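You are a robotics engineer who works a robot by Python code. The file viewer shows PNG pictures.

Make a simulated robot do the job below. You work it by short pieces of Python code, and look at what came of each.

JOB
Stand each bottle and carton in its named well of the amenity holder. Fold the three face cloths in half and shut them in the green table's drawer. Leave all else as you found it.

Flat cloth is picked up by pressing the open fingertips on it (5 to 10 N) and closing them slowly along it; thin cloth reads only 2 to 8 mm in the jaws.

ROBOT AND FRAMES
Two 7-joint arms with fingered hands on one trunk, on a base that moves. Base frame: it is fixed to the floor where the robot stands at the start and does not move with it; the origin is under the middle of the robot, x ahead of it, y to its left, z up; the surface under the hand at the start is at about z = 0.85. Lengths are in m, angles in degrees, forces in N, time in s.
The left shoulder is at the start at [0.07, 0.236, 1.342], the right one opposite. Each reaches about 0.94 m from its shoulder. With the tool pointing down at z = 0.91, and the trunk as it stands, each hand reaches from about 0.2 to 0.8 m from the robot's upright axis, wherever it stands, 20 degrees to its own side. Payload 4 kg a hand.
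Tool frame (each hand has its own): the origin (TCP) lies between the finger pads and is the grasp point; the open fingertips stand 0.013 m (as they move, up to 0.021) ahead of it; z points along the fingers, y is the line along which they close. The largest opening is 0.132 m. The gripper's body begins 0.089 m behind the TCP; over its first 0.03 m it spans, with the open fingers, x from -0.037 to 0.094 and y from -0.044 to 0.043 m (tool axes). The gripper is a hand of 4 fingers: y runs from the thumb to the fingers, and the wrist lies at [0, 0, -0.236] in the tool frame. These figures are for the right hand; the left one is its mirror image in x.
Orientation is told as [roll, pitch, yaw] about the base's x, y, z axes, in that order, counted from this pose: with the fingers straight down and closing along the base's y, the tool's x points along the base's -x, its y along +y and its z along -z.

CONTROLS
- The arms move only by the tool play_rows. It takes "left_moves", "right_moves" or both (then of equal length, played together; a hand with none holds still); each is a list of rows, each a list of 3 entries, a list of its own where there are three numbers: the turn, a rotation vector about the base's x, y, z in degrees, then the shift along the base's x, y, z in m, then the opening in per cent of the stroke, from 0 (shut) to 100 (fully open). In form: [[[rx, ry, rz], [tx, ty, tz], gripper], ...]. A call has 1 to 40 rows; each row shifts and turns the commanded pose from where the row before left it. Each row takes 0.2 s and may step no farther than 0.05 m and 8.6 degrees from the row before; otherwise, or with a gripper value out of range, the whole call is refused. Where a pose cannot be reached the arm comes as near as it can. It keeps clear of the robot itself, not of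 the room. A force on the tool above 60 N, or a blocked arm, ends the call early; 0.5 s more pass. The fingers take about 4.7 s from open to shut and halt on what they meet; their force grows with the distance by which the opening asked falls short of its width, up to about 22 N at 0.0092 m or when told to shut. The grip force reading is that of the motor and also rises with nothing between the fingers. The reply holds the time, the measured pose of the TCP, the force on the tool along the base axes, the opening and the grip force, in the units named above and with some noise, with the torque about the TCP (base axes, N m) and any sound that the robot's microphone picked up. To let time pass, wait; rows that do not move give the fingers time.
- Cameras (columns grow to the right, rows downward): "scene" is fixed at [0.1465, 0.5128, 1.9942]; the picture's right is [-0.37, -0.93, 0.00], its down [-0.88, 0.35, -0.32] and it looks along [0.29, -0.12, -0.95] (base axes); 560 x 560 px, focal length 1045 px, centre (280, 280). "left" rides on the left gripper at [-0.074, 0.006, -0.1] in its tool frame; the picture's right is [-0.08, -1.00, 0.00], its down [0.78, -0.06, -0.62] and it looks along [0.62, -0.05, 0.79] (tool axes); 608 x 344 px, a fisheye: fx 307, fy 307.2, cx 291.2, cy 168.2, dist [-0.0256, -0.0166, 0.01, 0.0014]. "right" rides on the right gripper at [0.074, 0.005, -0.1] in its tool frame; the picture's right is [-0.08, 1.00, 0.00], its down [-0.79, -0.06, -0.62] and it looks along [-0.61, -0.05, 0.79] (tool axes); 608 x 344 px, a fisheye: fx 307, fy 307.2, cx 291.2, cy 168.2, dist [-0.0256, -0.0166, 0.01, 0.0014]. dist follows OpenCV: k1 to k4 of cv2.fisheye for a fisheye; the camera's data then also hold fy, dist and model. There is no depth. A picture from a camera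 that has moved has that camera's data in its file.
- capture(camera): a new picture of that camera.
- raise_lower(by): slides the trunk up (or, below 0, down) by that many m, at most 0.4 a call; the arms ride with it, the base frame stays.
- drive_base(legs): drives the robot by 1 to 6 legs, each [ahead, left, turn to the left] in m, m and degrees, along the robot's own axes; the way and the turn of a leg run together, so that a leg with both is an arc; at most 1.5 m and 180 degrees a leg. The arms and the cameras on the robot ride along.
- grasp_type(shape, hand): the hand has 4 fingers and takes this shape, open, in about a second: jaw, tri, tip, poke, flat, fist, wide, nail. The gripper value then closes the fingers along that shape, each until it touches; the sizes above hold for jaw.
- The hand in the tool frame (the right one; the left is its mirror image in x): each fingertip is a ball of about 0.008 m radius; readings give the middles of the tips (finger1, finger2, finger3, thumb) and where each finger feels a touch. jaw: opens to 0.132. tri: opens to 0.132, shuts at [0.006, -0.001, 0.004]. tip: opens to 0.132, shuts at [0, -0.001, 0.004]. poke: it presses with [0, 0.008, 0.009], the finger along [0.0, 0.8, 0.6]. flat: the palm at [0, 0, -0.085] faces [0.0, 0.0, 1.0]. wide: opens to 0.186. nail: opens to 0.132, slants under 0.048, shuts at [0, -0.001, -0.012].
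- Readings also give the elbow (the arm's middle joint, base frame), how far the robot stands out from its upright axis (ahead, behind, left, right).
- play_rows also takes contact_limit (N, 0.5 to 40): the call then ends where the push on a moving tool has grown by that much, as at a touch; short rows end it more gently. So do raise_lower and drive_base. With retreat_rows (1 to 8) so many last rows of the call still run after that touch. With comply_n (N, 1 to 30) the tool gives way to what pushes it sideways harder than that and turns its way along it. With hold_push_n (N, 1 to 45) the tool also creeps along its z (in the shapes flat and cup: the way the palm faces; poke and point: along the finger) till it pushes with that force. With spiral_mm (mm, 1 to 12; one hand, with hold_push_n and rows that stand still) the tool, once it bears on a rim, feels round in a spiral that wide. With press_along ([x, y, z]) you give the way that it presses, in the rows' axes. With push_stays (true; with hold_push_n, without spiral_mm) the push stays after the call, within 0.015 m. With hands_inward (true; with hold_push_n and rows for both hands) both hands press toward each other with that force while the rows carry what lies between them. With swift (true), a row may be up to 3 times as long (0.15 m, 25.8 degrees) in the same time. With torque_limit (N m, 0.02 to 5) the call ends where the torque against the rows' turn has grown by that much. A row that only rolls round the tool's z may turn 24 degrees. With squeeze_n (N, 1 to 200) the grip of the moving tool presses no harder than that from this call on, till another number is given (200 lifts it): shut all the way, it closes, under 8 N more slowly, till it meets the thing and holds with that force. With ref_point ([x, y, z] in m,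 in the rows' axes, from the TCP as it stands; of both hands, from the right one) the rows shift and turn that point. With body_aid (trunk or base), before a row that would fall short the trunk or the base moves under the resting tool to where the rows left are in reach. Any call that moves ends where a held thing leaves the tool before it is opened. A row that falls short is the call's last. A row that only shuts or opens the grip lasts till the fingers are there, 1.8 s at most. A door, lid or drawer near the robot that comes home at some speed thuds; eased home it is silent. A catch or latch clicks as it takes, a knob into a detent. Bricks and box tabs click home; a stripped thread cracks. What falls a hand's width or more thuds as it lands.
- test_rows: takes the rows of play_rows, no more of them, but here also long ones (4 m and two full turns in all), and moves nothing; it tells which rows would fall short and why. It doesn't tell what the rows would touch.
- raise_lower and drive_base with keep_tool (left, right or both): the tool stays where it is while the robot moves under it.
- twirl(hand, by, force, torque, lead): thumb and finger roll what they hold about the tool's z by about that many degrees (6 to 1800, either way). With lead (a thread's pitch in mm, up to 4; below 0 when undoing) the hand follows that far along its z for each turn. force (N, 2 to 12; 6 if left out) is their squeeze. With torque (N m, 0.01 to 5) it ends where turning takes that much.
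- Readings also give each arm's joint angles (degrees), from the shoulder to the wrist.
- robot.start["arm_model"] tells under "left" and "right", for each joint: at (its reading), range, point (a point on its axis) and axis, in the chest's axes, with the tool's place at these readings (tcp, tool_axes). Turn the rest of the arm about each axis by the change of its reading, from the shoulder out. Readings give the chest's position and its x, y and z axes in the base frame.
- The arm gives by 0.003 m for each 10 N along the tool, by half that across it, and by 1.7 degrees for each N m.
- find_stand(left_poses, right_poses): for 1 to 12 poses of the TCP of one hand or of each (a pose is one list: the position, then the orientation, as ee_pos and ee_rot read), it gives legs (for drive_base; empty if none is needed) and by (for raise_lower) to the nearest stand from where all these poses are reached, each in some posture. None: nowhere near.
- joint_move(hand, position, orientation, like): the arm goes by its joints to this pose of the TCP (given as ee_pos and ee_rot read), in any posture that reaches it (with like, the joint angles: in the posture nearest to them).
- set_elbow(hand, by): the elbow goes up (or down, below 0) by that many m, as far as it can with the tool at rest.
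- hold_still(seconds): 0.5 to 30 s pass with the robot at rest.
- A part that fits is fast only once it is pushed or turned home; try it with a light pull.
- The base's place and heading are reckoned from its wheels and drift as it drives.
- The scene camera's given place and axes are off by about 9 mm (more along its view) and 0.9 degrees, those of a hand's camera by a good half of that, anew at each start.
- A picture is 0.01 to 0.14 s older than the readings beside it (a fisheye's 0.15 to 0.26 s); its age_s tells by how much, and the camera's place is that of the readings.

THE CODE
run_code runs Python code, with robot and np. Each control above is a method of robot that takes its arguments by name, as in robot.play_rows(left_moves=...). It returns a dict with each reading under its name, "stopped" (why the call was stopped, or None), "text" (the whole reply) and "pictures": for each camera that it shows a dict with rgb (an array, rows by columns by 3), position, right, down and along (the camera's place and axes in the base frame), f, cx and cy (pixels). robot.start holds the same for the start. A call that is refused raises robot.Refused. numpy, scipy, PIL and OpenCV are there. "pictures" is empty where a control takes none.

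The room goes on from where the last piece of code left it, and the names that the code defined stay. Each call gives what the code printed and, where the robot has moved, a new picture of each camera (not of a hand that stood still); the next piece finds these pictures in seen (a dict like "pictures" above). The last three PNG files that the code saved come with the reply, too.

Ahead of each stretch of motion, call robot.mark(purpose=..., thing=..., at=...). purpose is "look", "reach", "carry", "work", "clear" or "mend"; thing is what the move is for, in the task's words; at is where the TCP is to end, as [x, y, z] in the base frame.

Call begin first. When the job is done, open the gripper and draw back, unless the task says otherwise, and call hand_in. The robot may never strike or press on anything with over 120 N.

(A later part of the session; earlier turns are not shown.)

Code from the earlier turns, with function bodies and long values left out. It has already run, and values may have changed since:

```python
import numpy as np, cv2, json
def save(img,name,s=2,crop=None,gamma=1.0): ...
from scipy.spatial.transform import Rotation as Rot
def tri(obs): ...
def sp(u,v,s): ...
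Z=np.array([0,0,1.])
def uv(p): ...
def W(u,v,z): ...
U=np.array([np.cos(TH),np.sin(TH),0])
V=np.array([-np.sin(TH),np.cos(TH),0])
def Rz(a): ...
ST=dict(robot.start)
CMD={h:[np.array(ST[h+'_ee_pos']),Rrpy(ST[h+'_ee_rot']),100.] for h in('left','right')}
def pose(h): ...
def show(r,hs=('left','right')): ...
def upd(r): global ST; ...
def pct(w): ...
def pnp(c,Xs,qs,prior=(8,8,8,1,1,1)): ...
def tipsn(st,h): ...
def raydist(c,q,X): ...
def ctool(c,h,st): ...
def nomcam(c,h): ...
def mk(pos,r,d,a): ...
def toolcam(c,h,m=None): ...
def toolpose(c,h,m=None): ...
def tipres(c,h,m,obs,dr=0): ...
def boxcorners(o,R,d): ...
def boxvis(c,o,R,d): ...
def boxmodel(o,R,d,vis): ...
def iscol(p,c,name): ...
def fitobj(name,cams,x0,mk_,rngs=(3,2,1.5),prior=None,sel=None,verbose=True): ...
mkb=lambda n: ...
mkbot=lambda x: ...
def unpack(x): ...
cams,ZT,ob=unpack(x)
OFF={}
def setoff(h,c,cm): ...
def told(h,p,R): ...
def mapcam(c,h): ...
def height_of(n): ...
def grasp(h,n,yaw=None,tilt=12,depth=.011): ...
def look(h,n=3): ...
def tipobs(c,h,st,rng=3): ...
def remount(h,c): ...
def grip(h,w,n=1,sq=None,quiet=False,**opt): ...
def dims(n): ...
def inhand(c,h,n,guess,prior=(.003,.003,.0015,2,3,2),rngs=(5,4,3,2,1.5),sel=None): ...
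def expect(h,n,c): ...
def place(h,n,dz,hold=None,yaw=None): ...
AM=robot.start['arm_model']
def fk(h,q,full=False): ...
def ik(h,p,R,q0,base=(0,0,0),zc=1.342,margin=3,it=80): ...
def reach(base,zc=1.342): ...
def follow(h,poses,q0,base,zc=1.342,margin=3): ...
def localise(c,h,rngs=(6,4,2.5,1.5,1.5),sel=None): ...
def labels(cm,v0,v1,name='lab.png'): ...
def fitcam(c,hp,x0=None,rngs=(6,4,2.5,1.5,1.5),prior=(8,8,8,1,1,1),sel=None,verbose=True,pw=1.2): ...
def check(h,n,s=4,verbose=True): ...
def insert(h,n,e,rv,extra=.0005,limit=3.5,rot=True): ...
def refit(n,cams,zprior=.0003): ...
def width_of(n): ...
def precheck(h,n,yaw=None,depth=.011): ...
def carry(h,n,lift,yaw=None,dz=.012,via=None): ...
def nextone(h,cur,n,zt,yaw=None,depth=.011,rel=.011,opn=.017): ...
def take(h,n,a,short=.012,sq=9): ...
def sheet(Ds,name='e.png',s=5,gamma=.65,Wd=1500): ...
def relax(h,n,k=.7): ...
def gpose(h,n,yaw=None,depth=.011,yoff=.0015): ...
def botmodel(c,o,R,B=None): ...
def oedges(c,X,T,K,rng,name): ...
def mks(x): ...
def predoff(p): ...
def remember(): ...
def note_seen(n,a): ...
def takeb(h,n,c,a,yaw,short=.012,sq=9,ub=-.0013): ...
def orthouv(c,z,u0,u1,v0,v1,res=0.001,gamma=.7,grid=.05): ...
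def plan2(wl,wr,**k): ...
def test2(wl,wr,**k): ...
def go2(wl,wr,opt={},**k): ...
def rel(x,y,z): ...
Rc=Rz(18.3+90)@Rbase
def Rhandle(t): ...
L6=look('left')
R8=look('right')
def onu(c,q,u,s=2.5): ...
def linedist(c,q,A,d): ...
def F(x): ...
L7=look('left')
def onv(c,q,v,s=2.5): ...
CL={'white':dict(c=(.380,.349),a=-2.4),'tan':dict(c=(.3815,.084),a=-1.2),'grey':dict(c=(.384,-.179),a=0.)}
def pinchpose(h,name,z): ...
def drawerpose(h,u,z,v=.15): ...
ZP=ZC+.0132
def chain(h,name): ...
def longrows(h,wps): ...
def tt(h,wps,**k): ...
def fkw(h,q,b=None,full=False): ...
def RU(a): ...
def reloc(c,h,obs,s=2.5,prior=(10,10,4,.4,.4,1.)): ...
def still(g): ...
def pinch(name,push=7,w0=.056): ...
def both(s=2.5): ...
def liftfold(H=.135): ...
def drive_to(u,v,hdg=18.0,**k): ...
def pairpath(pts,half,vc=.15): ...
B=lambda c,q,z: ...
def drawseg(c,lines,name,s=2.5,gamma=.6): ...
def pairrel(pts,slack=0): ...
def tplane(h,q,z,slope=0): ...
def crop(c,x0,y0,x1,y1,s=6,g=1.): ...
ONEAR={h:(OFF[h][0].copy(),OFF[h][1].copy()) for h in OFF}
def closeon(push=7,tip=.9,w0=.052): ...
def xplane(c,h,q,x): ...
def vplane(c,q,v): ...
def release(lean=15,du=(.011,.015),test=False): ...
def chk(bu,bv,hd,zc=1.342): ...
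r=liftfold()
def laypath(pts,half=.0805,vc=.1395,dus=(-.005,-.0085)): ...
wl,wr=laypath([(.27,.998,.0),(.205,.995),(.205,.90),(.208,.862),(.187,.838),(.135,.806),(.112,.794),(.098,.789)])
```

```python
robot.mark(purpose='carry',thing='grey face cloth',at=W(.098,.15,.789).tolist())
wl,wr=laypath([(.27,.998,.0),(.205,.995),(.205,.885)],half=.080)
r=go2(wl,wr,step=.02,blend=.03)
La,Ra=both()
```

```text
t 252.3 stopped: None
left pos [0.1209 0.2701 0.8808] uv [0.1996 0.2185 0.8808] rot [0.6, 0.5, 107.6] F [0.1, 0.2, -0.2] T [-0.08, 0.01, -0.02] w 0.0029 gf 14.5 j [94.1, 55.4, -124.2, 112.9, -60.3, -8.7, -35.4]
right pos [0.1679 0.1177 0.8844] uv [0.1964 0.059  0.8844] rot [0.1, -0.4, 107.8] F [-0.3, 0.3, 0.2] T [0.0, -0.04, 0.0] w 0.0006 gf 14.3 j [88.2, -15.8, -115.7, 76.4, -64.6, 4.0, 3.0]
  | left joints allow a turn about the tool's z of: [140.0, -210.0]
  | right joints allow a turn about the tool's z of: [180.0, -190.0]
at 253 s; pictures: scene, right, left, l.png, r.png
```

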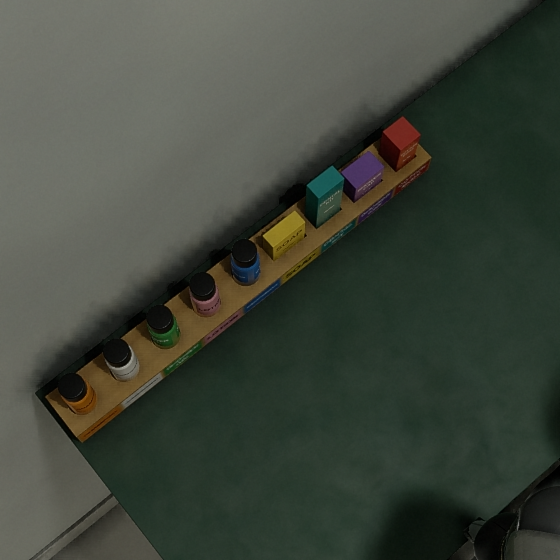

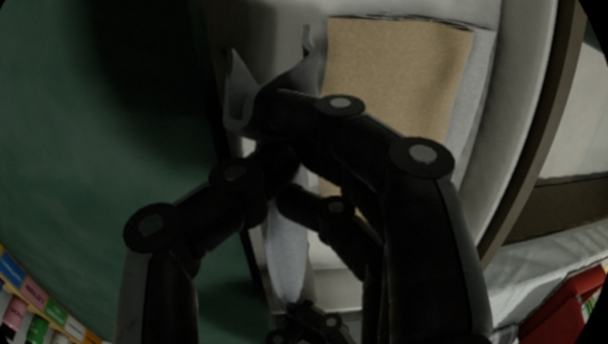

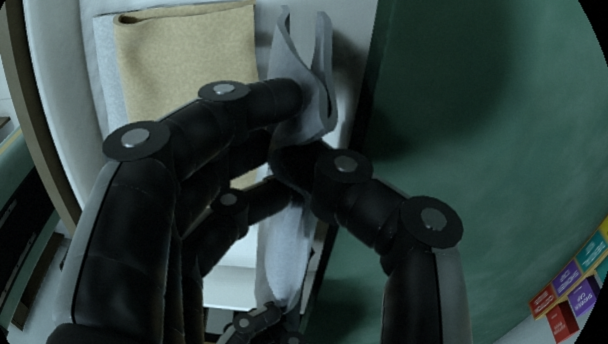

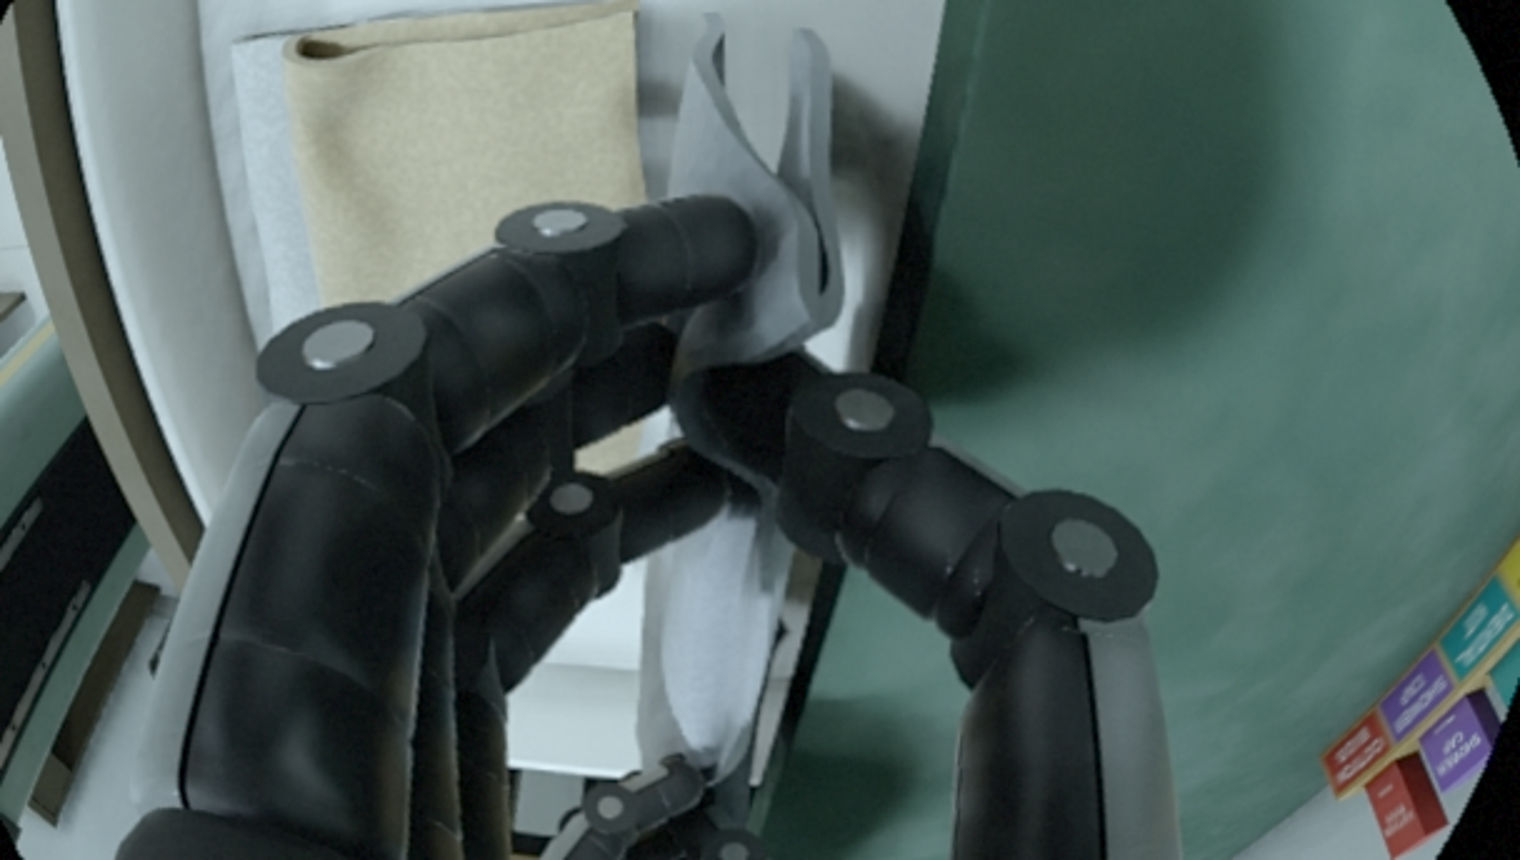

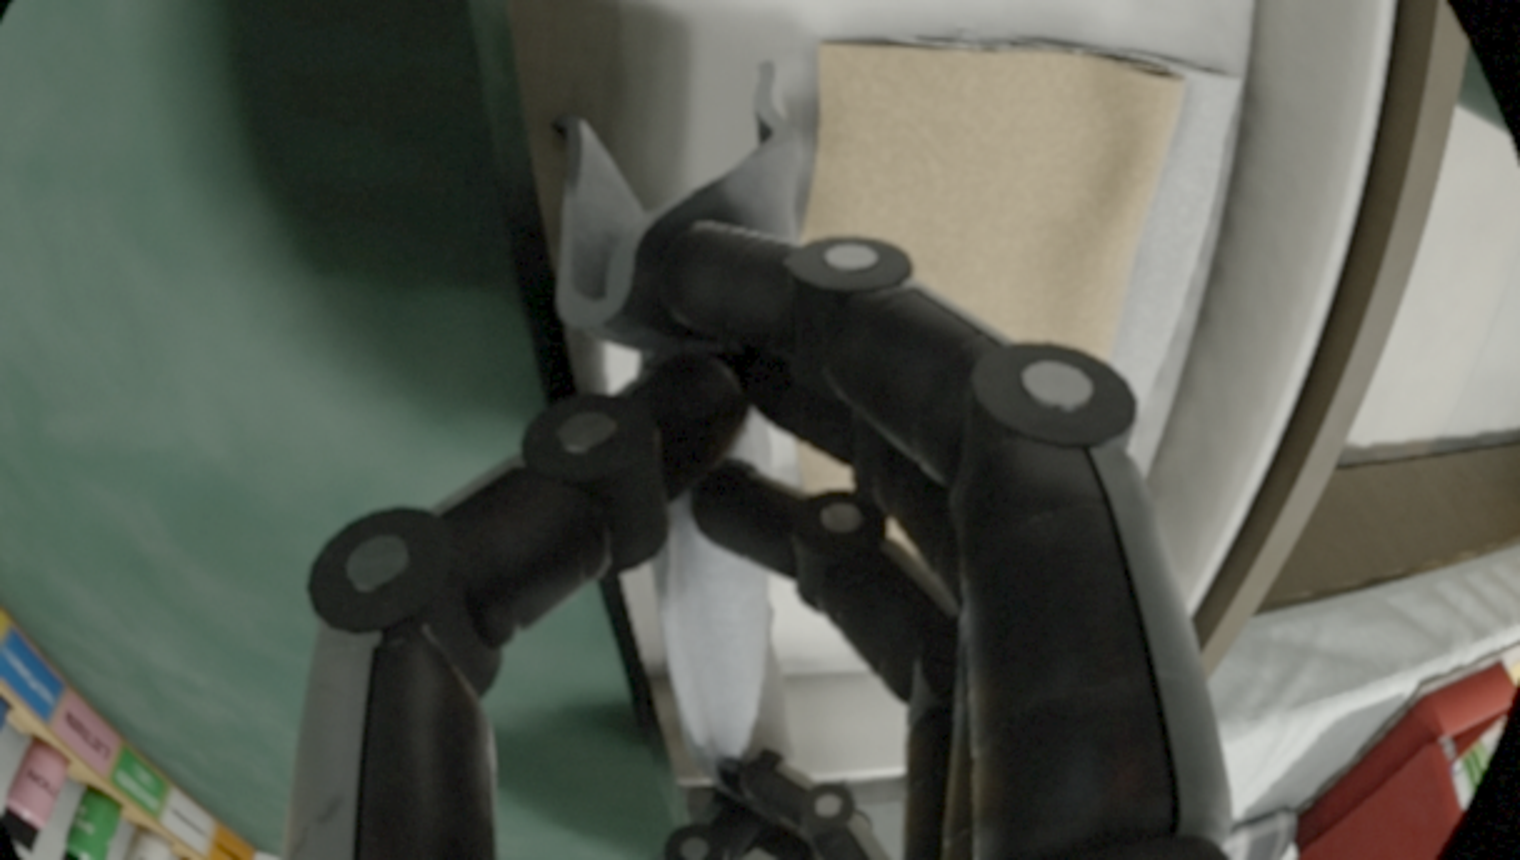

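```python
cl=mapcam(La,'left');cr=mapcam(Ra,'right')
print('edge L',[B(cl,q,ZT).round(4) for q in [(975,60),(925,280),(800,700)]],'R',[B(cr,q,ZT).round(4) for q in [(475,60),(515,260),(630,680)]])
print('tan L',[B(cl,q,z).round(4) for q,z in [((636,3),.747),((634,14),.752),((285,45),.757),((233,45),.745),((205,60),.741)]])
print('tan R',[B(cr,q,z).round(4) for q,z in [((820,44),.752),((1185,80),.762),((1243,80),.745),((1255,30),.741)]])
for h in OFF: print(h,uv(pose(h)[0]+OFF[h][0]))
```

```text
edge L [array([0.2442, 0.2812, 0.8535]), array([0.2435, 0.2372, 0.8535]), array([0.2408, 0.0888, 0.8535])] R [array([0.2418, 0.0127, 0.8535]), array([0.242 , 0.0522, 0.8535]), array([0.2424, 0.1922, 0.8535])]
tan L [array([0.176 , 0.2715, 0.747 ]), array([0.1761, 0.2687, 0.752 ]), array([0.0621, 0.2656, 0.757 ]), array([0.032 , 0.2668, 0.745 ]), array([0.015 , 0.2625, 0.741 ])]
tan R [array([0.1737, 0.0342, 0.752 ]), array([0.055 , 0.0376, 0.762 ]), array([0.0176, 0.0376, 0.745 ]), array([0.0114, 0.0181, 0.741 ])]
left [0.2046 0.2317 0.8857]
right [0.2067 0.0688 0.885 ]
at 253 s; pictures: none, as the robot has not moved
```

```python
wl,wr=laypath([(.206,.862),(.187,.838),(.135,.806),(.112,.794),(.098,.789)],half=.080)
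r=go2(wl,wr,step=.014,blend=.02)
La,Ra=both()
```

```text
t 255.8 stopped: None
left pos [0.0201 0.2382 0.7852] uv [0.0939 0.2198 0.7852] rot [0.6, 0.2, 107.5] F [0.3, -0.2, 0.1] T [-0.04, 0.0, -0.01] w 0.0029 gf 13.8 j [74.2, 60.4, -123.0, 117.4, -49.7, -26.5, -40.3]
right pos [0.066  0.0846 0.7887] uv [0.0892 0.0596 0.7887] rot [0.2, -0.4, 108.2] F [0.1, 0.7, 0.4] T [-0.02, 0.01, 0.0] w 0.0006 gf 14.3 j [71.3, -16.6, -117.2, 80.3, -65.2, -14.1, 7.2]
  | left joints allow a turn about the tool's z of: [130.0, -220.0]
  | right joints allow a turn about the tool's z of: [180.0, -190.0]
at 256 s; pictures: scene, right, left, l.png, r.png
```

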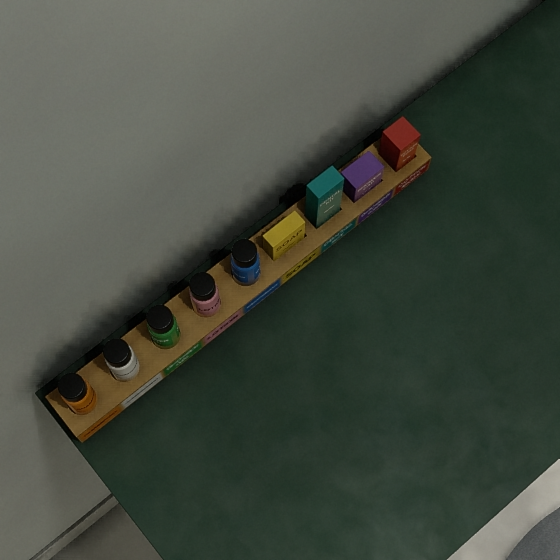

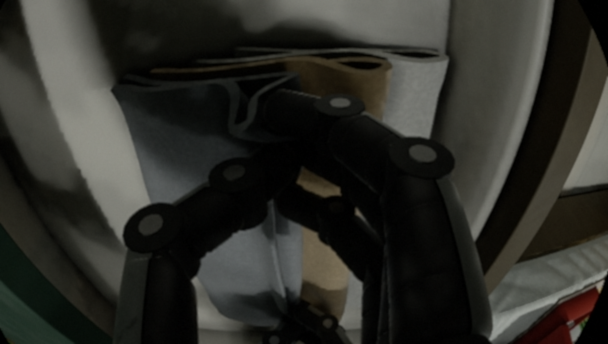

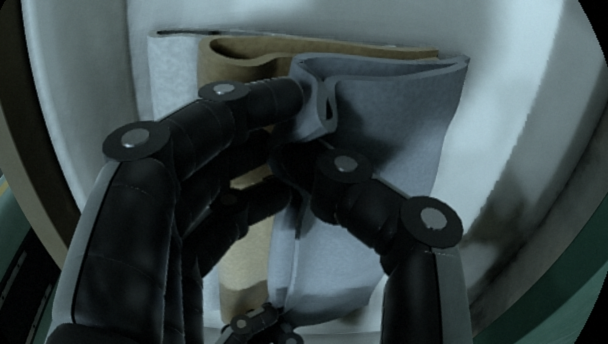

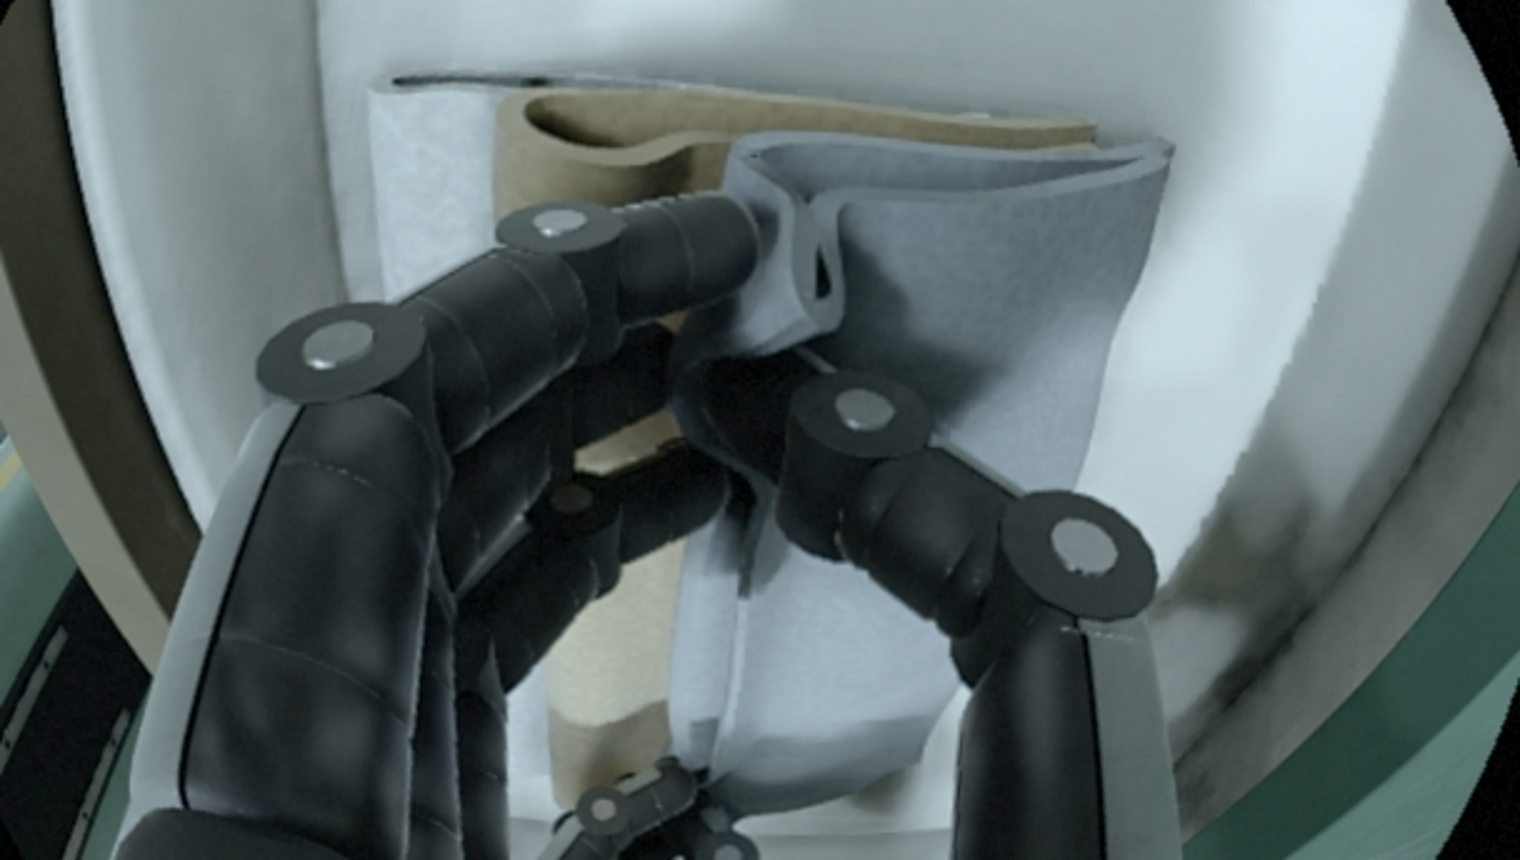

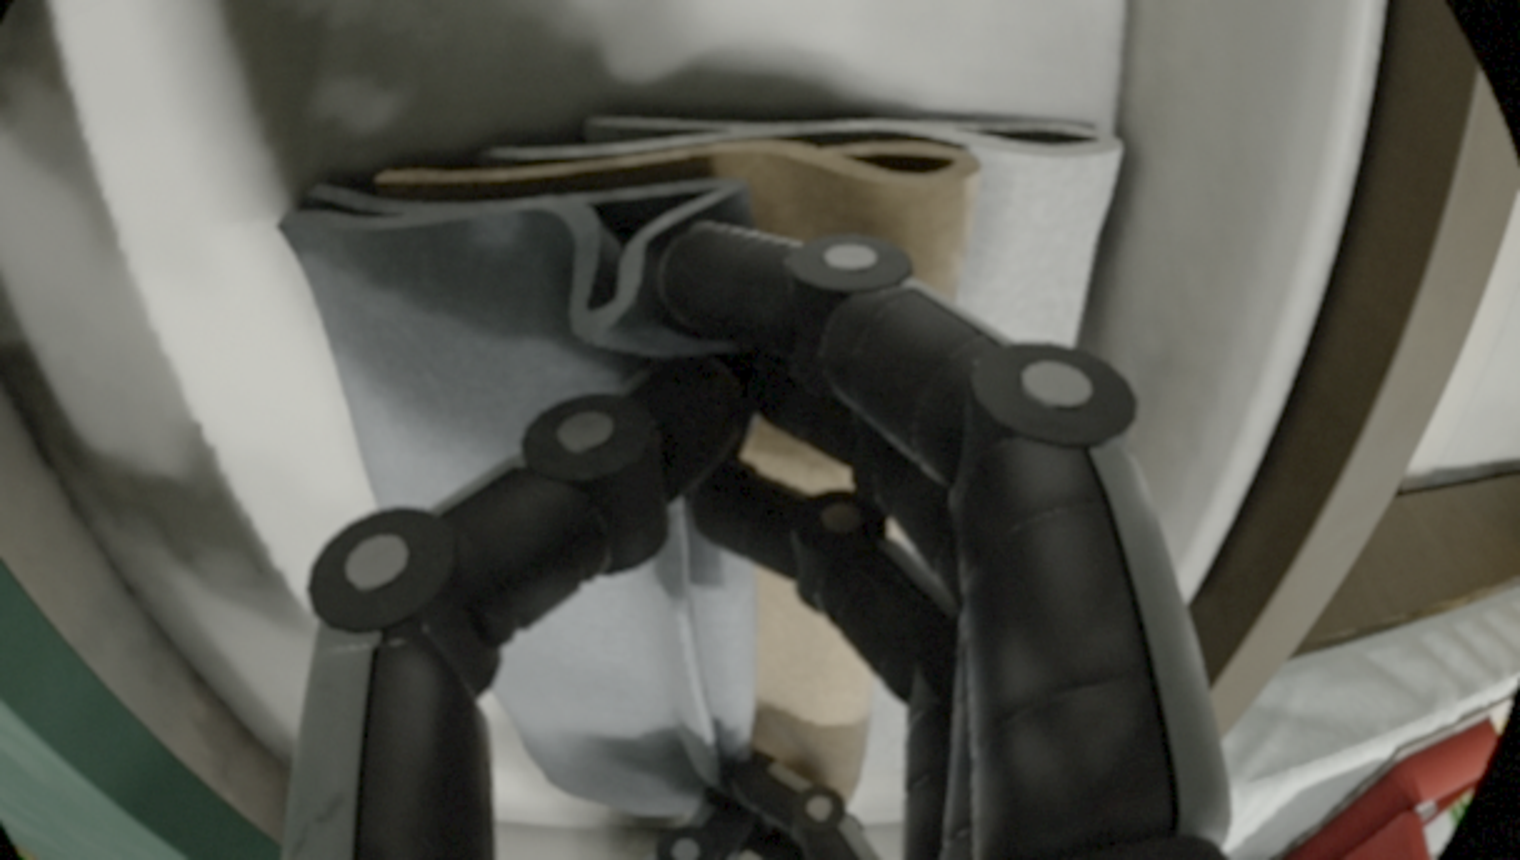

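```python
def release(lean=15,du=(.011,.015),test=False):
    rows=[[[0,0,0],(-U*du[0]*f).tolist(),pct(w)] for w,f in ((.012,.4),(.017,.3),(.022,.3))]
    rows+=[[(V*lean/4).tolist(),(-U*du[1]/4+Z*.0005).tolist(),pct(.022)]]*4
    rows+=[[(-V*a).tolist(),(U*b+Z*dz).tolist(),pct(.026)] for a,b,dz in ((0,0,.008),(0,0,.014),(lean*.2,.002,.02),(lean*.3,.002,.022),(lean*.3,0,.02),(lean*.2,0,.014))]
    t=robot.test_rows(left_moves=rows,right_moves=rows)['text'].split('\nleft fingertips')[0];print(t)
    if test or 'every row' not in t: return
    r=upd(robot.play_rows(left_moves=rows,right_moves=rows));show(r)
    for h in CMD:
        CMD[h][0],CMD[h][1]=pose(h);CMD[h][2]=pct(.026)
    return r
robot.mark(purpose='clear',thing='grey face cloth',at=W(.075,.15,.889).tolist())
r=release(du=(.011,.017))
La,Ra=both()
```

```text
every row is in reach
t 258.9 stopped: None
left pos [-0.0035  0.231   0.886 ] uv [0.0692 0.2204 0.886 ] rot [0.6, -0.1, 107.6] F [-0.1, 0.6, -0.1] T [-0.1, 0.0, -0.02] w 0.0237 gf 0.1 j [85.9, 68.9, -119.7, 134.6, -66.3, -23.7, -28.7]
right pos [0.0431 0.0774 0.8894] uv [0.0652 0.06   0.8894] rot [-0.1, -0.3, 108.1] F [0.1, 0.3, 0.2] T [-0.05, 0.0, 0.0] w 0.026 gf 0.1 j [83.2, -16.4, -109.8, 96.3, -72.5, -8.7, 21.7]
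  | left joints allow a turn about the tool's z of: [140.0, -200.0]
  | right joints allow a turn about the tool's z of: [150.0, -200.0]
at 259 s; pictures: scene, right, left, l.png, r.png
```

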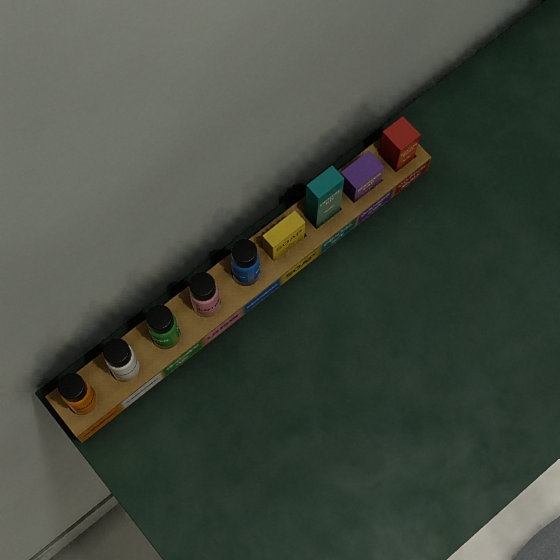

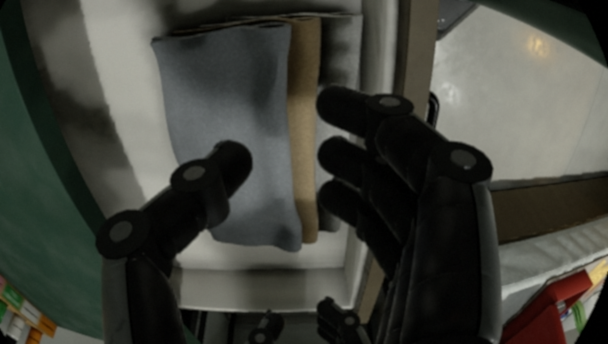

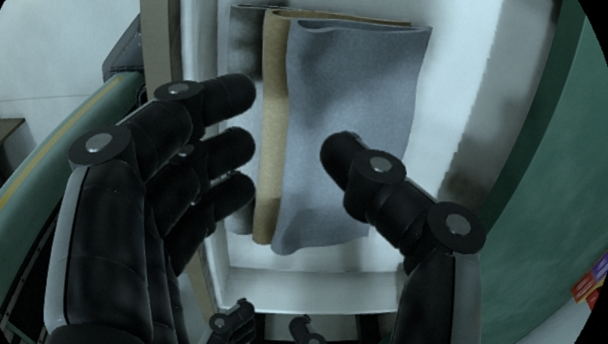

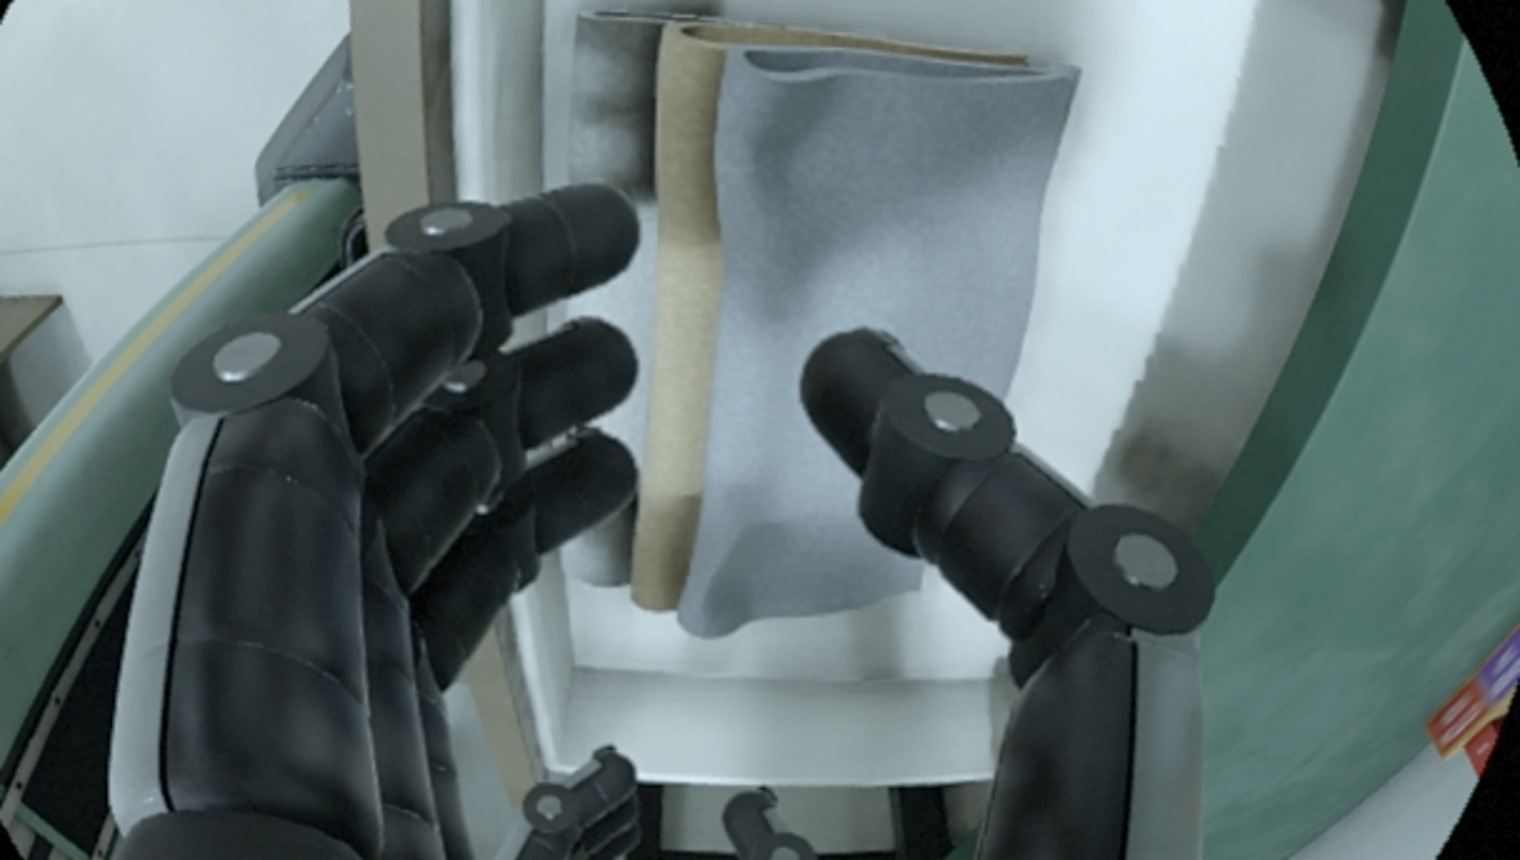

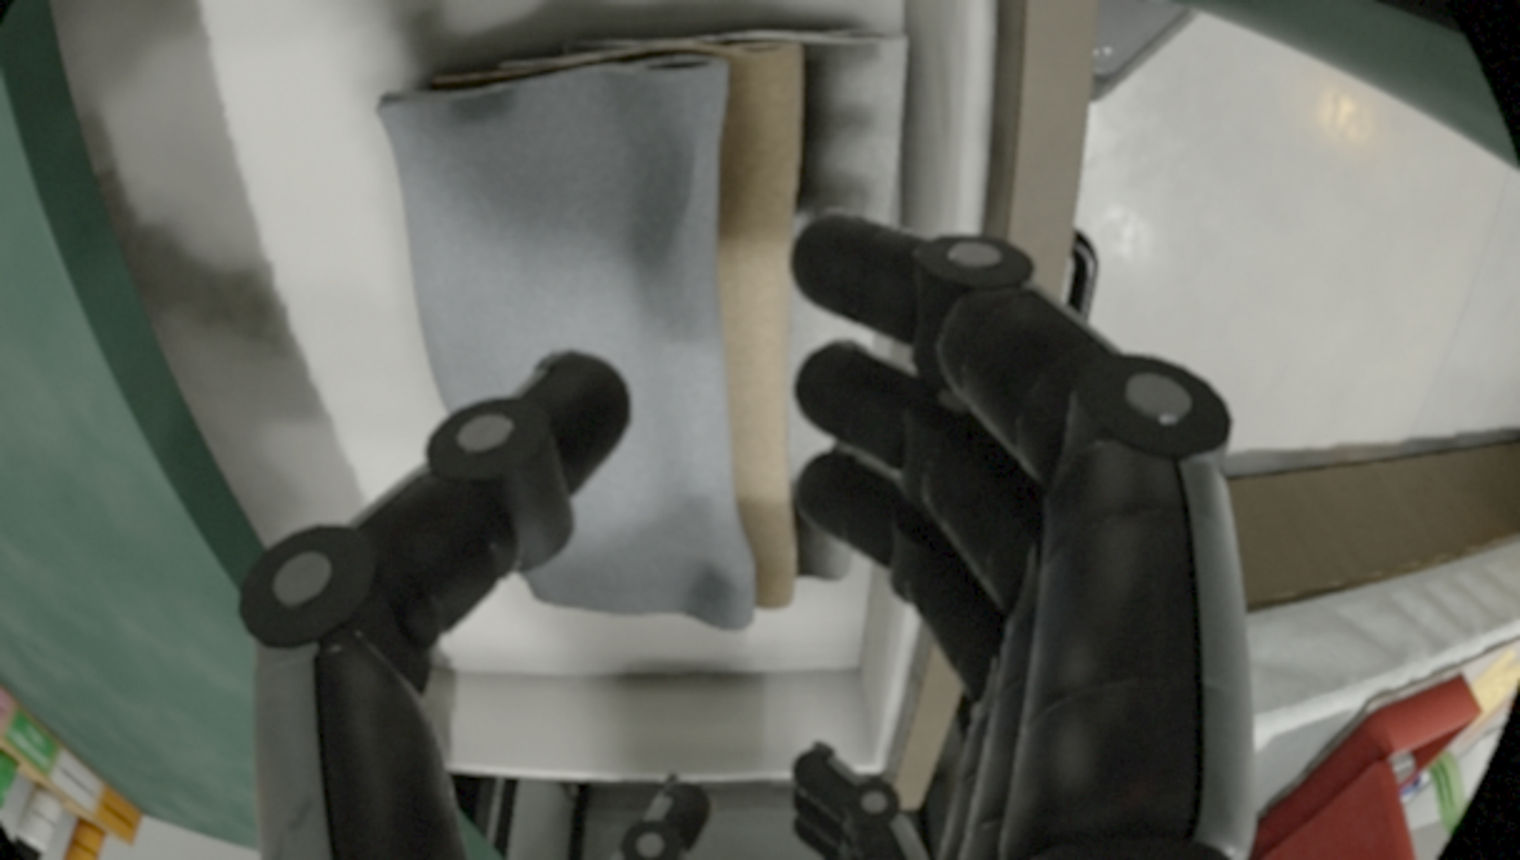

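```python
cl=mapcam(La,'left');cr=mapcam(Ra,'right')
for a_,b_ in (((712,636),(690,70)),((785,82),(728,629)),((920,590),(379,104)),((1081,70),(535,598))):
    X,e=tri([(cl,*sp(*a_,2.5)),(cr,*sp(*b_,2.5))]);print(uv(X).round(4),np.round(e,1).tolist())
print('panel top outer edge L',[B(cl,q,.82).round(4) for q in [(351,20),(368,230)]],'R',[B(cr,q,.82).round(4) for q in [(1096,20),(1075,220)]])
print('handle',B(cl,(345,250),.77),B(cr,(1092,265),.77))
print(ST['trunk travel left (down, up)'],ST['robot x, y, heading'])
qn={h:np.array(ST[h+'_joint angles']) for h in OFF}
RV=lambda a:Rot.from_rotvec(V*np.radians(a)).as_matrix()
b0=uv([*ST['robot x, y, heading'][:2],0])
for back in (.1,.15,.2,.25):
  for lean in (40,50):
    b=W(b0[0]-back,b0[1],0);base=(b[0],b[1],17.2)
    P=[(W(.07-back,.225,.887),Rc),(W(-.10,.25,.84),RV(-lean*.6)@Rc),(W(-.06,.27,.775),RV(-lean)@Rc),(W(.08,.27,.775),RV(-lean)@Rc),(W(.225,.27,.775),RV(-lean)@Rc)]
    Q,e=follow('left',P,qn['left'],base,1.342)
    print(back,lean,round(e,4),Q[2].round(0),Q[-1].round(0))
```

```text
[0.0824 0.0341 0.7892] [[-2.6, -0.3], [-4.3, 0.4]]
[0.0873 0.2603 0.7891] [[-1.7, -0.2], [-1.0, 0.1]]
[0.1822 0.0355 0.7609] [[-0.4, -0.2], [-0.6, 0.2]]
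[0.1829 0.2743 0.7591] [[-1.7, -0.5], [-1.1, 0.4]]
panel top outer edge L [array([-0.0139,  0.2813,  0.82  ]), array([-0.0145,  0.227 ,  0.82  ])] R [array([-0.0149,  0.015 ,  0.82  ]), array([-0.0144,  0.0664,  0.82  ])]
handle [-0.0495  0.1976  0.77  ] [-0.0473  0.1043  0.77  ]
[-0.819, 0.121] [-0.2026, -0.1529, 17.2]
0.1 40 0.0001 [  42.   67. -143.  116.   65.  -38. -114.] [  67.   57. -127.   94.    5.  -33.  -73.]
0.1 50 0.0002 [  28.   62. -136.  109.   81.  -31. -121.] [  57.   57. -123.   92.   25.  -35.  -86.]
0.15 40 0.0002 [  49.   69. -141.  116.   53.  -40. -107.] [  68.   52. -123.   85.   -1.  -29.  -69.]
0.15 50 0.0002 [  39.   61. -141.  108.   74.  -36. -115.] [  63.   52. -127.   84.   19.  -33.  -76.]
0.2 40 0.0001 [  53.   69. -136.  113.   40.  -40. -100.] [  67.   47. -120.   75.   -5.  -23.  -68.]
0.2 50 0.0002 [  45.   62. -138.  107.   63.  -37. -109.] [  62.   47. -122.   75.   13.  -28.  -73.]
0.25 40 0.0002 [  58.   67. -132.  110.   28.  -40.  -92.] [  66.   41. -117.   63.   -8.  -16.  -66.]
0.25 50 0.0002 [  50.   62. -135.  105.   52.  -38. -102.] [  62.   42. -119.   64.    8.  -22.  -70.]
at 259 s; pictures: none, as the robot has not moved
```

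```python
from scipy.spatial.transform import Slerp
base=tuple(ST['robot x, y, heading'])
def pathR(h,R1,v,z=.775):
    p0=uv(pose(h)[0]);S=Slerp([0,1],Rot.from_matrix([pose(h)[1],R1]))
    pts=[(p0,0),((0.0,(p0[1]+v)/2,.88),.25),((-.06,v,.86),.55),((-.07,v,.81),.85),((-.055,v,z),1),((0.02,v,z),1),((.12,v,z),1),((.225,v,z),1)]
    return [(W(*p),S(t).as_matrix()) for p,t in pts]
res=[]
for h,vs in(('left',(.27,.32)),('right',(.03,-.03))):
  sg=1 if h=='left' else -1
  lo,hi=np.array(AM[h]['range']).T
  for v in vs:
    for lean in (35,45):
      for side in (0,20,35):
        for yaw in (-40,-20,0,20,40):
          for zc in (1.342,1.44):
            R1=RV(-lean)@RU(-sg*side)@Rz(yaw)@Rc
            Q,e=follow(h,pathR(h,R1,v),qn[h],base,zc)
            m=np.minimum(Q-lo,hi-Q)[1:].min()
            res.append((abs(np.diff(Q,axis=0)).sum(),h,v,lean,side,yaw,zc,round(e,4),round(m),Q[4].round(0),Q[-1].round(0)))
for zc in(1.342,1.44):
  for h in('left','right'):
    for x in sorted([x for x in res if x[7]<.001 and x[6]==zc and x[1]==h],key=lambda x:x[0])[:6]: print(x)
```

```text
(np.float64(543.8934536923801), 'left', 0.27, 35, 35, 40, 1.342, np.float64(0.0001), 3, array([  38.,   79., -144.,  101.,   48.,   16.,  -58.]), array([  61.,   68., -131.,   86.,   19.,   18.,  -38.]))
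(np.float64(552.7911922497526), 'left', 0.27, 35, 20, 40, 1.342, np.float64(0.0), 3, array([  36.,   79., -144.,  112.,   53.,   -5.,  -66.]), array([  63.,   71., -128.,   98.,   12.,   -6.,  -42.]))
(np.float64(555.6502803340863), 'left', 0.32, 35, 20, 40, 1.342, np.float64(0.0001), 3, array([  38.,   83., -144.,  106.,   50.,    2.,  -61.]), array([  62.,   74., -127.,   93.,   12.,    2.,  -42.]))
(np.float64(557.4058227475323), 'left', 0.27, 35, 35, 20, 1.342, np.float64(0.0001), 3, array([  38.,   79., -144.,  102.,   48.,   16.,  -78.]), array([  61.,   68., -131.,   86.,   19.,   18.,  -58.]))
(np.float64(563.1238586923392), 'left', 0.27, 35, 20, 20, 1.342, np.float64(0.0003), 3, array([  36.,   79., -144.,  112.,   53.,   -5.,  -86.]), array([  63.,   71., -128.,   98.,   12.,   -6.,  -62.]))
(np.float64(566.1619841660502), 'left', 0.32, 35, 20, 20, 1.342, np.float64(0.0001), 3, array([  38.,   83., -144.,  106.,   50.,    2.,  -81.]), array([  62.,   74., -127.,   93.,   12.,    2.,  -62.]))
(np.float64(472.2998445450301), 'left', 0.27, 35, 20, 40, 1.44, np.float64(0.0002), 4, array([  25.,   61., -140.,   89.,   59.,   -9.,  -53.]), array([  52.,   55., -132.,   77.,   25.,   -2.,  -34.]))
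(np.float64(480.1033267838615), 'left', 0.27, 35, 20, 20, 1.44, np.float64(0.0002), 3, array([  25.,   61., -140.,   89.,   60.,   -9.,  -73.]), array([  52.,   55., -133.,   77.,   25.,   -3.,  -53.]))
(np.float64(484.3266280407514), 'left', 0.32, 35, 20, 40, 1.44, np.float64(0.0002), 3, array([  24.,   63., -140.,   83.,   60.,   -3.,  -48.]), array([  51.,   57., -133.,   71.,   27.,    4.,  -32.]))
(np.float64(486.5100763465393), 'left', 0.27, 35, 0, 40, 1.44, np.float64(0.0002), 6, array([  22.,   55., -138.,   97.,   68.,  -37.,  -66.]), array([  50.,   54., -124.,   88.,   15.,  -33.,  -38.]))
(np.float64(487.39183863013704), 'left', 0.27, 35, 20, 0, 1.44, np.float64(0.0002), 3, array([  26.,   61., -141.,   89.,   60.,   -9.,  -93.]), array([  52.,   55., -133.,   77.,   26.,   -3.,  -73.]))
(np.float64(487.4337403182058), 'left', 0.32, 35, 0, 40, 1.44, np.float64(0.0002), 4, array([  24.,   60., -140.,   94.,   65.,  -32.,  -59.]), array([  52.,   57., -128.,   84.,   17.,  -27.,  -36.]))
(np.float64(561.5474506389352), 'right', 0.03, 35, 35, -40, 1.44, np.float64(0.0001), 3, array([  30.,    6., -144.,   83.,   53.,  -45.,  -50.]), array([  48.,    8., -126.,   67.,   15.,  -23.,  -24.]))
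(np.float64(576.9656353049085), 'right', 0.03, 35, 35, -20, 1.44, np.float64(0.0001), 3, array([  30.,    6., -144.,   83.,   53.,  -45.,  -70.]), array([  48.,    8., -126.,   67.,   15.,  -23.,  -44.]))
(np.float64(611.338176221938), 'right', -0.03, 35, 35, -40, 1.44, np.float64(0.0002), 3, array([  29.,   15., -144.,   88.,   57.,  -38.,  -55.]), array([  50.,   15., -129.,   73.,   19.,  -21.,  -25.]))
(np.float64(624.7506780531544), 'right', -0.03, 35, 35, -20, 1.44, np.float64(0.0002), 3, array([  29.,   15., -144.,   88.,   57.,  -39.,  -75.]), array([  50.,   15., -130.,   73.,   19.,  -21.,  -44.]))
(np.float64(637.4737368900858), 'right', -0.03, 35, 35, 0, 1.44, np.float64(0.0001), 3, array([  29.,   15., -144.,   88.,   57.,  -39.,  -95.]), array([  50.,   15., -130.,   73.,   19.,  -21.,  -64.]))
(np.float64(661.1745632787704), 'right', -0.03, 45, 35, -40, 1.44, np.float64(0.0002), 3, array([  22.,   13., -143.,   79.,   68.,  -34.,  -66.]), array([  45.,   14., -131.,   69.,   32.,  -23.,  -35.]))
at 259 s; pictures: none, as the robot has not moved
```

```python
ims=[]
for c in (cl,cr,L6,L7,R8):
    im=orthouv(c,0.,-1.6,.2,-1.3,.9,.004,gamma=.55,grid=.2).copy()
    for bu,col in ((-.24,(0,255,0)),(-.44,(255,0,0))):
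        cv2.circle(im,(int((.9+.08)/.004),int((.2-bu)/.004)),int(.31/.004),col,1)
    ims.append(im)
ims.append(np.zeros_like(ims[0]))
save(np.vstack([np.hstack(ims[:3]),np.hstack(ims[3:])]),'o.png',1)
res=[];h='left';sg=1;lo,hi=np.array(AM[h]['range']).T
for back in (.15,.2,.25):
  b=W(b0[0]-back,b0[1],0);base=(b[0],b[1],17.2)
  for v in (.27,):
    for lean in (35,45):
      for side in (0,15,30):
        for yaw in (-40,-20,0,20,40):
            R1=RV(-lean)@RU(-sg*side)@Rz(yaw)@Rc;S=Slerp([0,1],Rot.from_matrix([pose(h)[1],R1]))
            pts=[((.069-back,.22,.886),0),((-.085,v,.82),.6),((-.05,v,.775),1),((.08,v,.775),1),((.225,v,.775),1)]
            Q,e=follow(h,[(W(*p),S(t).as_matrix()) for p,t in pts],qn[h],base,1.342)
            res.append((round(abs(np.diff(Q,axis=0)).sum()),back,lean,side,yaw,round(e,4),round(np.minimum(Q-lo,hi-Q)[1:].min()),Q[2].round(0),Q[-1].round(0)))
for back in (.15,.2,.25):
    for x in sorted([x for x in res if x[5]<.001 and x[1]==back],key=lambda x:x[0])[:5]: print(x)
    print([x for x in res if x[1]==back and x[3]==0 and x[4]==0])
```

```text
(390, 0.15, 35, 15, 40, np.float64(0.0), 7, array([  58.,   78., -140.,  112.,   29.,  -16.,  -55.]), array([  70.,   54., -127.,   78.,    1.,   -3.,  -28.]))
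(399, 0.15, 35, 15, 20, np.float64(0.0001), 7, array([  58.,   78., -140.,  112.,   29.,  -16.,  -75.]), array([  70.,   54., -127.,   78.,    1.,   -3.,  -48.]))
(420, 0.15, 35, 30, 40, np.float64(0.0001), 7, array([  59.,   78., -140.,  102.,   28.,    7.,  -50.]), array([  66.,   52., -128.,   65.,   12.,   21.,  -26.]))
(424, 0.15, 35, 15, 0, np.float64(0.0), 7, array([  58.,   78., -140.,  112.,   29.,  -16.,  -95.]), array([  70.,   54., -127.,   78.,    1.,   -3.,  -68.]))
(426, 0.15, 35, 0, 40, np.float64(0.0001), 10, array([  54.,   72., -137.,  118.,   36.,  -41.,  -60.]), array([  69.,   52., -121.,   84.,  -10.,  -26.,  -26.]))
[(466, 0.15, 35, 0, 0, np.float64(0.0001), 9, array([  54.,   72., -138.,  118.,   36.,  -41., -100.]), array([  69.,   52., -121.,   84.,  -10.,  -26.,  -66.])), (525, 0.15, 45, 0, 0, np.float64(0.0002), 7, array([  45.,   65., -140.,  112.,   62.,  -38., -111.]), array([  65.,   53., -125.,   85.,    9.,  -31.,  -73.]))]
(363, 0.2, 35, 15, 40, np.float64(0.0001), 15, array([  59.,   76., -132.,  109.,   20.,  -16.,  -50.]), array([  68.,   48., -121.,   67.,   -3.,    2.,  -28.]))
(373, 0.2, 35, 15, 20, np.float64(0.0001), 14, array([  59.,   76., -133.,  109.,   20.,  -16.,  -70.]), array([  68.,   48., -121.,   67.,   -3.,    2.,  -47.]))
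(383, 0.2, 35, 0, 40, np.float64(0.0002), 16, array([  57.,   71., -131.,  115.,   23.,  -41.,  -51.]), array([  68.,   47., -116.,   74.,  -14.,  -20.,  -26.]))
(398, 0.2, 35, 15, 0, np.float64(0.0001), 14, array([  60.,   76., -133.,  109.,   20.,  -16.,  -90.]), array([  68.,   48., -122.,   67.,   -2.,    2.,  -67.]))
(401, 0.2, 35, 0, 20, np.float64(0.0002), 15, array([  58.,   71., -132.,  115.,   23.,  -41.,  -71.]), array([  68.,   46., -117.,   74.,  -13.,  -20.,  -46.]))
[(420, 0.2, 35, 0, 0, np.float64(0.0002), 14, array([  58.,   71., -133.,  115.,   23.,  -41.,  -91.]), array([  69.,   46., -118.,   74.,  -13.,  -20.,  -65.])), (489, 0.2, 45, 0, 0, np.float64(0.0002), 10, array([  50.,   66., -137.,  110.,   50.,  -39., -104.]), array([  65.,   48., -121.,   76.,    4.,  -26.,  -71.]))]
(347, 0.25, 35, 0, 40, np.float64(0.0001), 21, array([  60.,   69., -126.,  110.,   12.,  -39.,  -44.]), array([  67.,   40., -114.,   60.,  -16.,  -13.,  -27.]))
(350, 0.25, 35, 15, 40, np.float64(0.0001), 21, array([  60.,   73., -126.,  104.,   13.,  -15.,  -45.]), array([  66.,   41., -117.,   52.,   -6.,   10.,  -28.]))
(360, 0.25, 35, 15, 20, np.float64(0.0002), 20, array([  60.,   73., -127.,  104.,   13.,  -15.,  -65.]), array([  66.,   41., -118.,   52.,   -6.,   10.,  -47.]))
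(366, 0.25, 35, 0, 20, np.float64(0.0001), 20, array([  61.,   69., -127.,  110.,   12.,  -39.,  -64.]), array([  67.,   39., -115.,   60.,  -16.,  -13.,  -46.]))
(380, 0.25, 35, 15, 0, np.float64(0.0), 19, array([  61.,   73., -128.,  104.,   13.,  -15.,  -85.]), array([  66.,   40., -118.,   52.,   -5.,   10.,  -66.]))
[(385, 0.25, 35, 0, 0, np.float64(0.0001), 18, array([  62.,   68., -129.,  110.,   12.,  -39.,  -83.]), array([  68.,   39., -116.,   60.,  -16.,  -12.,  -65.])), (453, 0.25, 45, 0, 0, np.float64(0.0002), 14, array([  55.,   65., -133.,  107.,   38.,  -39.,  -96.]), array([  64.,   42., -118.,   64.,   -0.,  -20.,  -68.]))]
at 259 s; pictures: o.png
```

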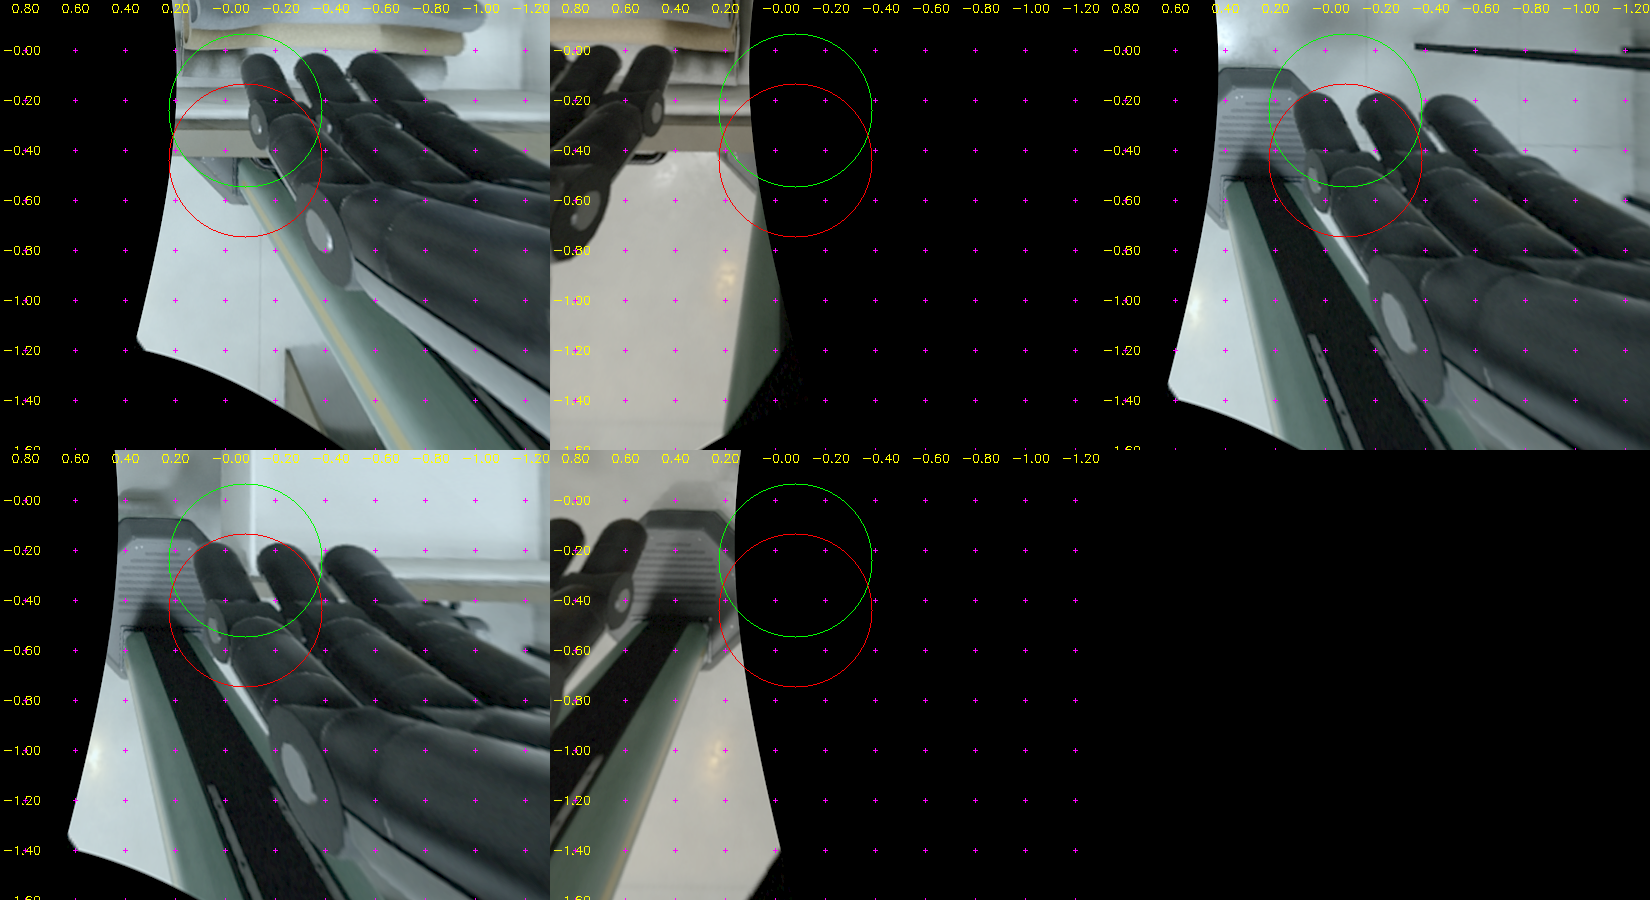

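```python
def camat(c,h,p,e):
    p0,R0=toolpose(c,h)
    e0=np.array(ST[h+'_ee_rot']);Q=Rot.from_euler('xyz',e,degrees=True).as_matrix()@Rot.from_euler('xyz',e0,degrees=True).as_matrix().T
    c1=dict(c);c1['position']=np.array(p)+Q@(np.array(c['position'])-pose(h)[0])
    for k in('right','down','along'):c1[k]=Q@np.array(c[k])
    return c1
c1=camat(La,'left',[0.1209,0.2701,0.8808],[0.6,0.5,107.6])
X,e=tri([(La,*sp(62,297,2.5)),(c1,*sp(25,294,2.5))]);print(uv(X),e)
for z in(0,.2,.45): print(z,B(La,(62,297),z),B(c1,(25,294),z))
save(La,'c.png',8,crop=(0,60,130,220),gamma=.7)
```

```text
[-1.1603 -0.2149  0.0787] [array([-0.0146, -0.0855]), array([-0.0165,  0.1246])]
0 [-1.2667 -0.2596  0.    ] [-1.278  -0.2585  0.    ]
0.2 [-0.9969 -0.1474  0.2   ] [-0.9777 -0.1461  0.2   ]
0.45 [-0.6596 -0.0072  0.45  ] [-0.6023 -0.0055  0.45  ]
at 259 s; pictures: c.png
```

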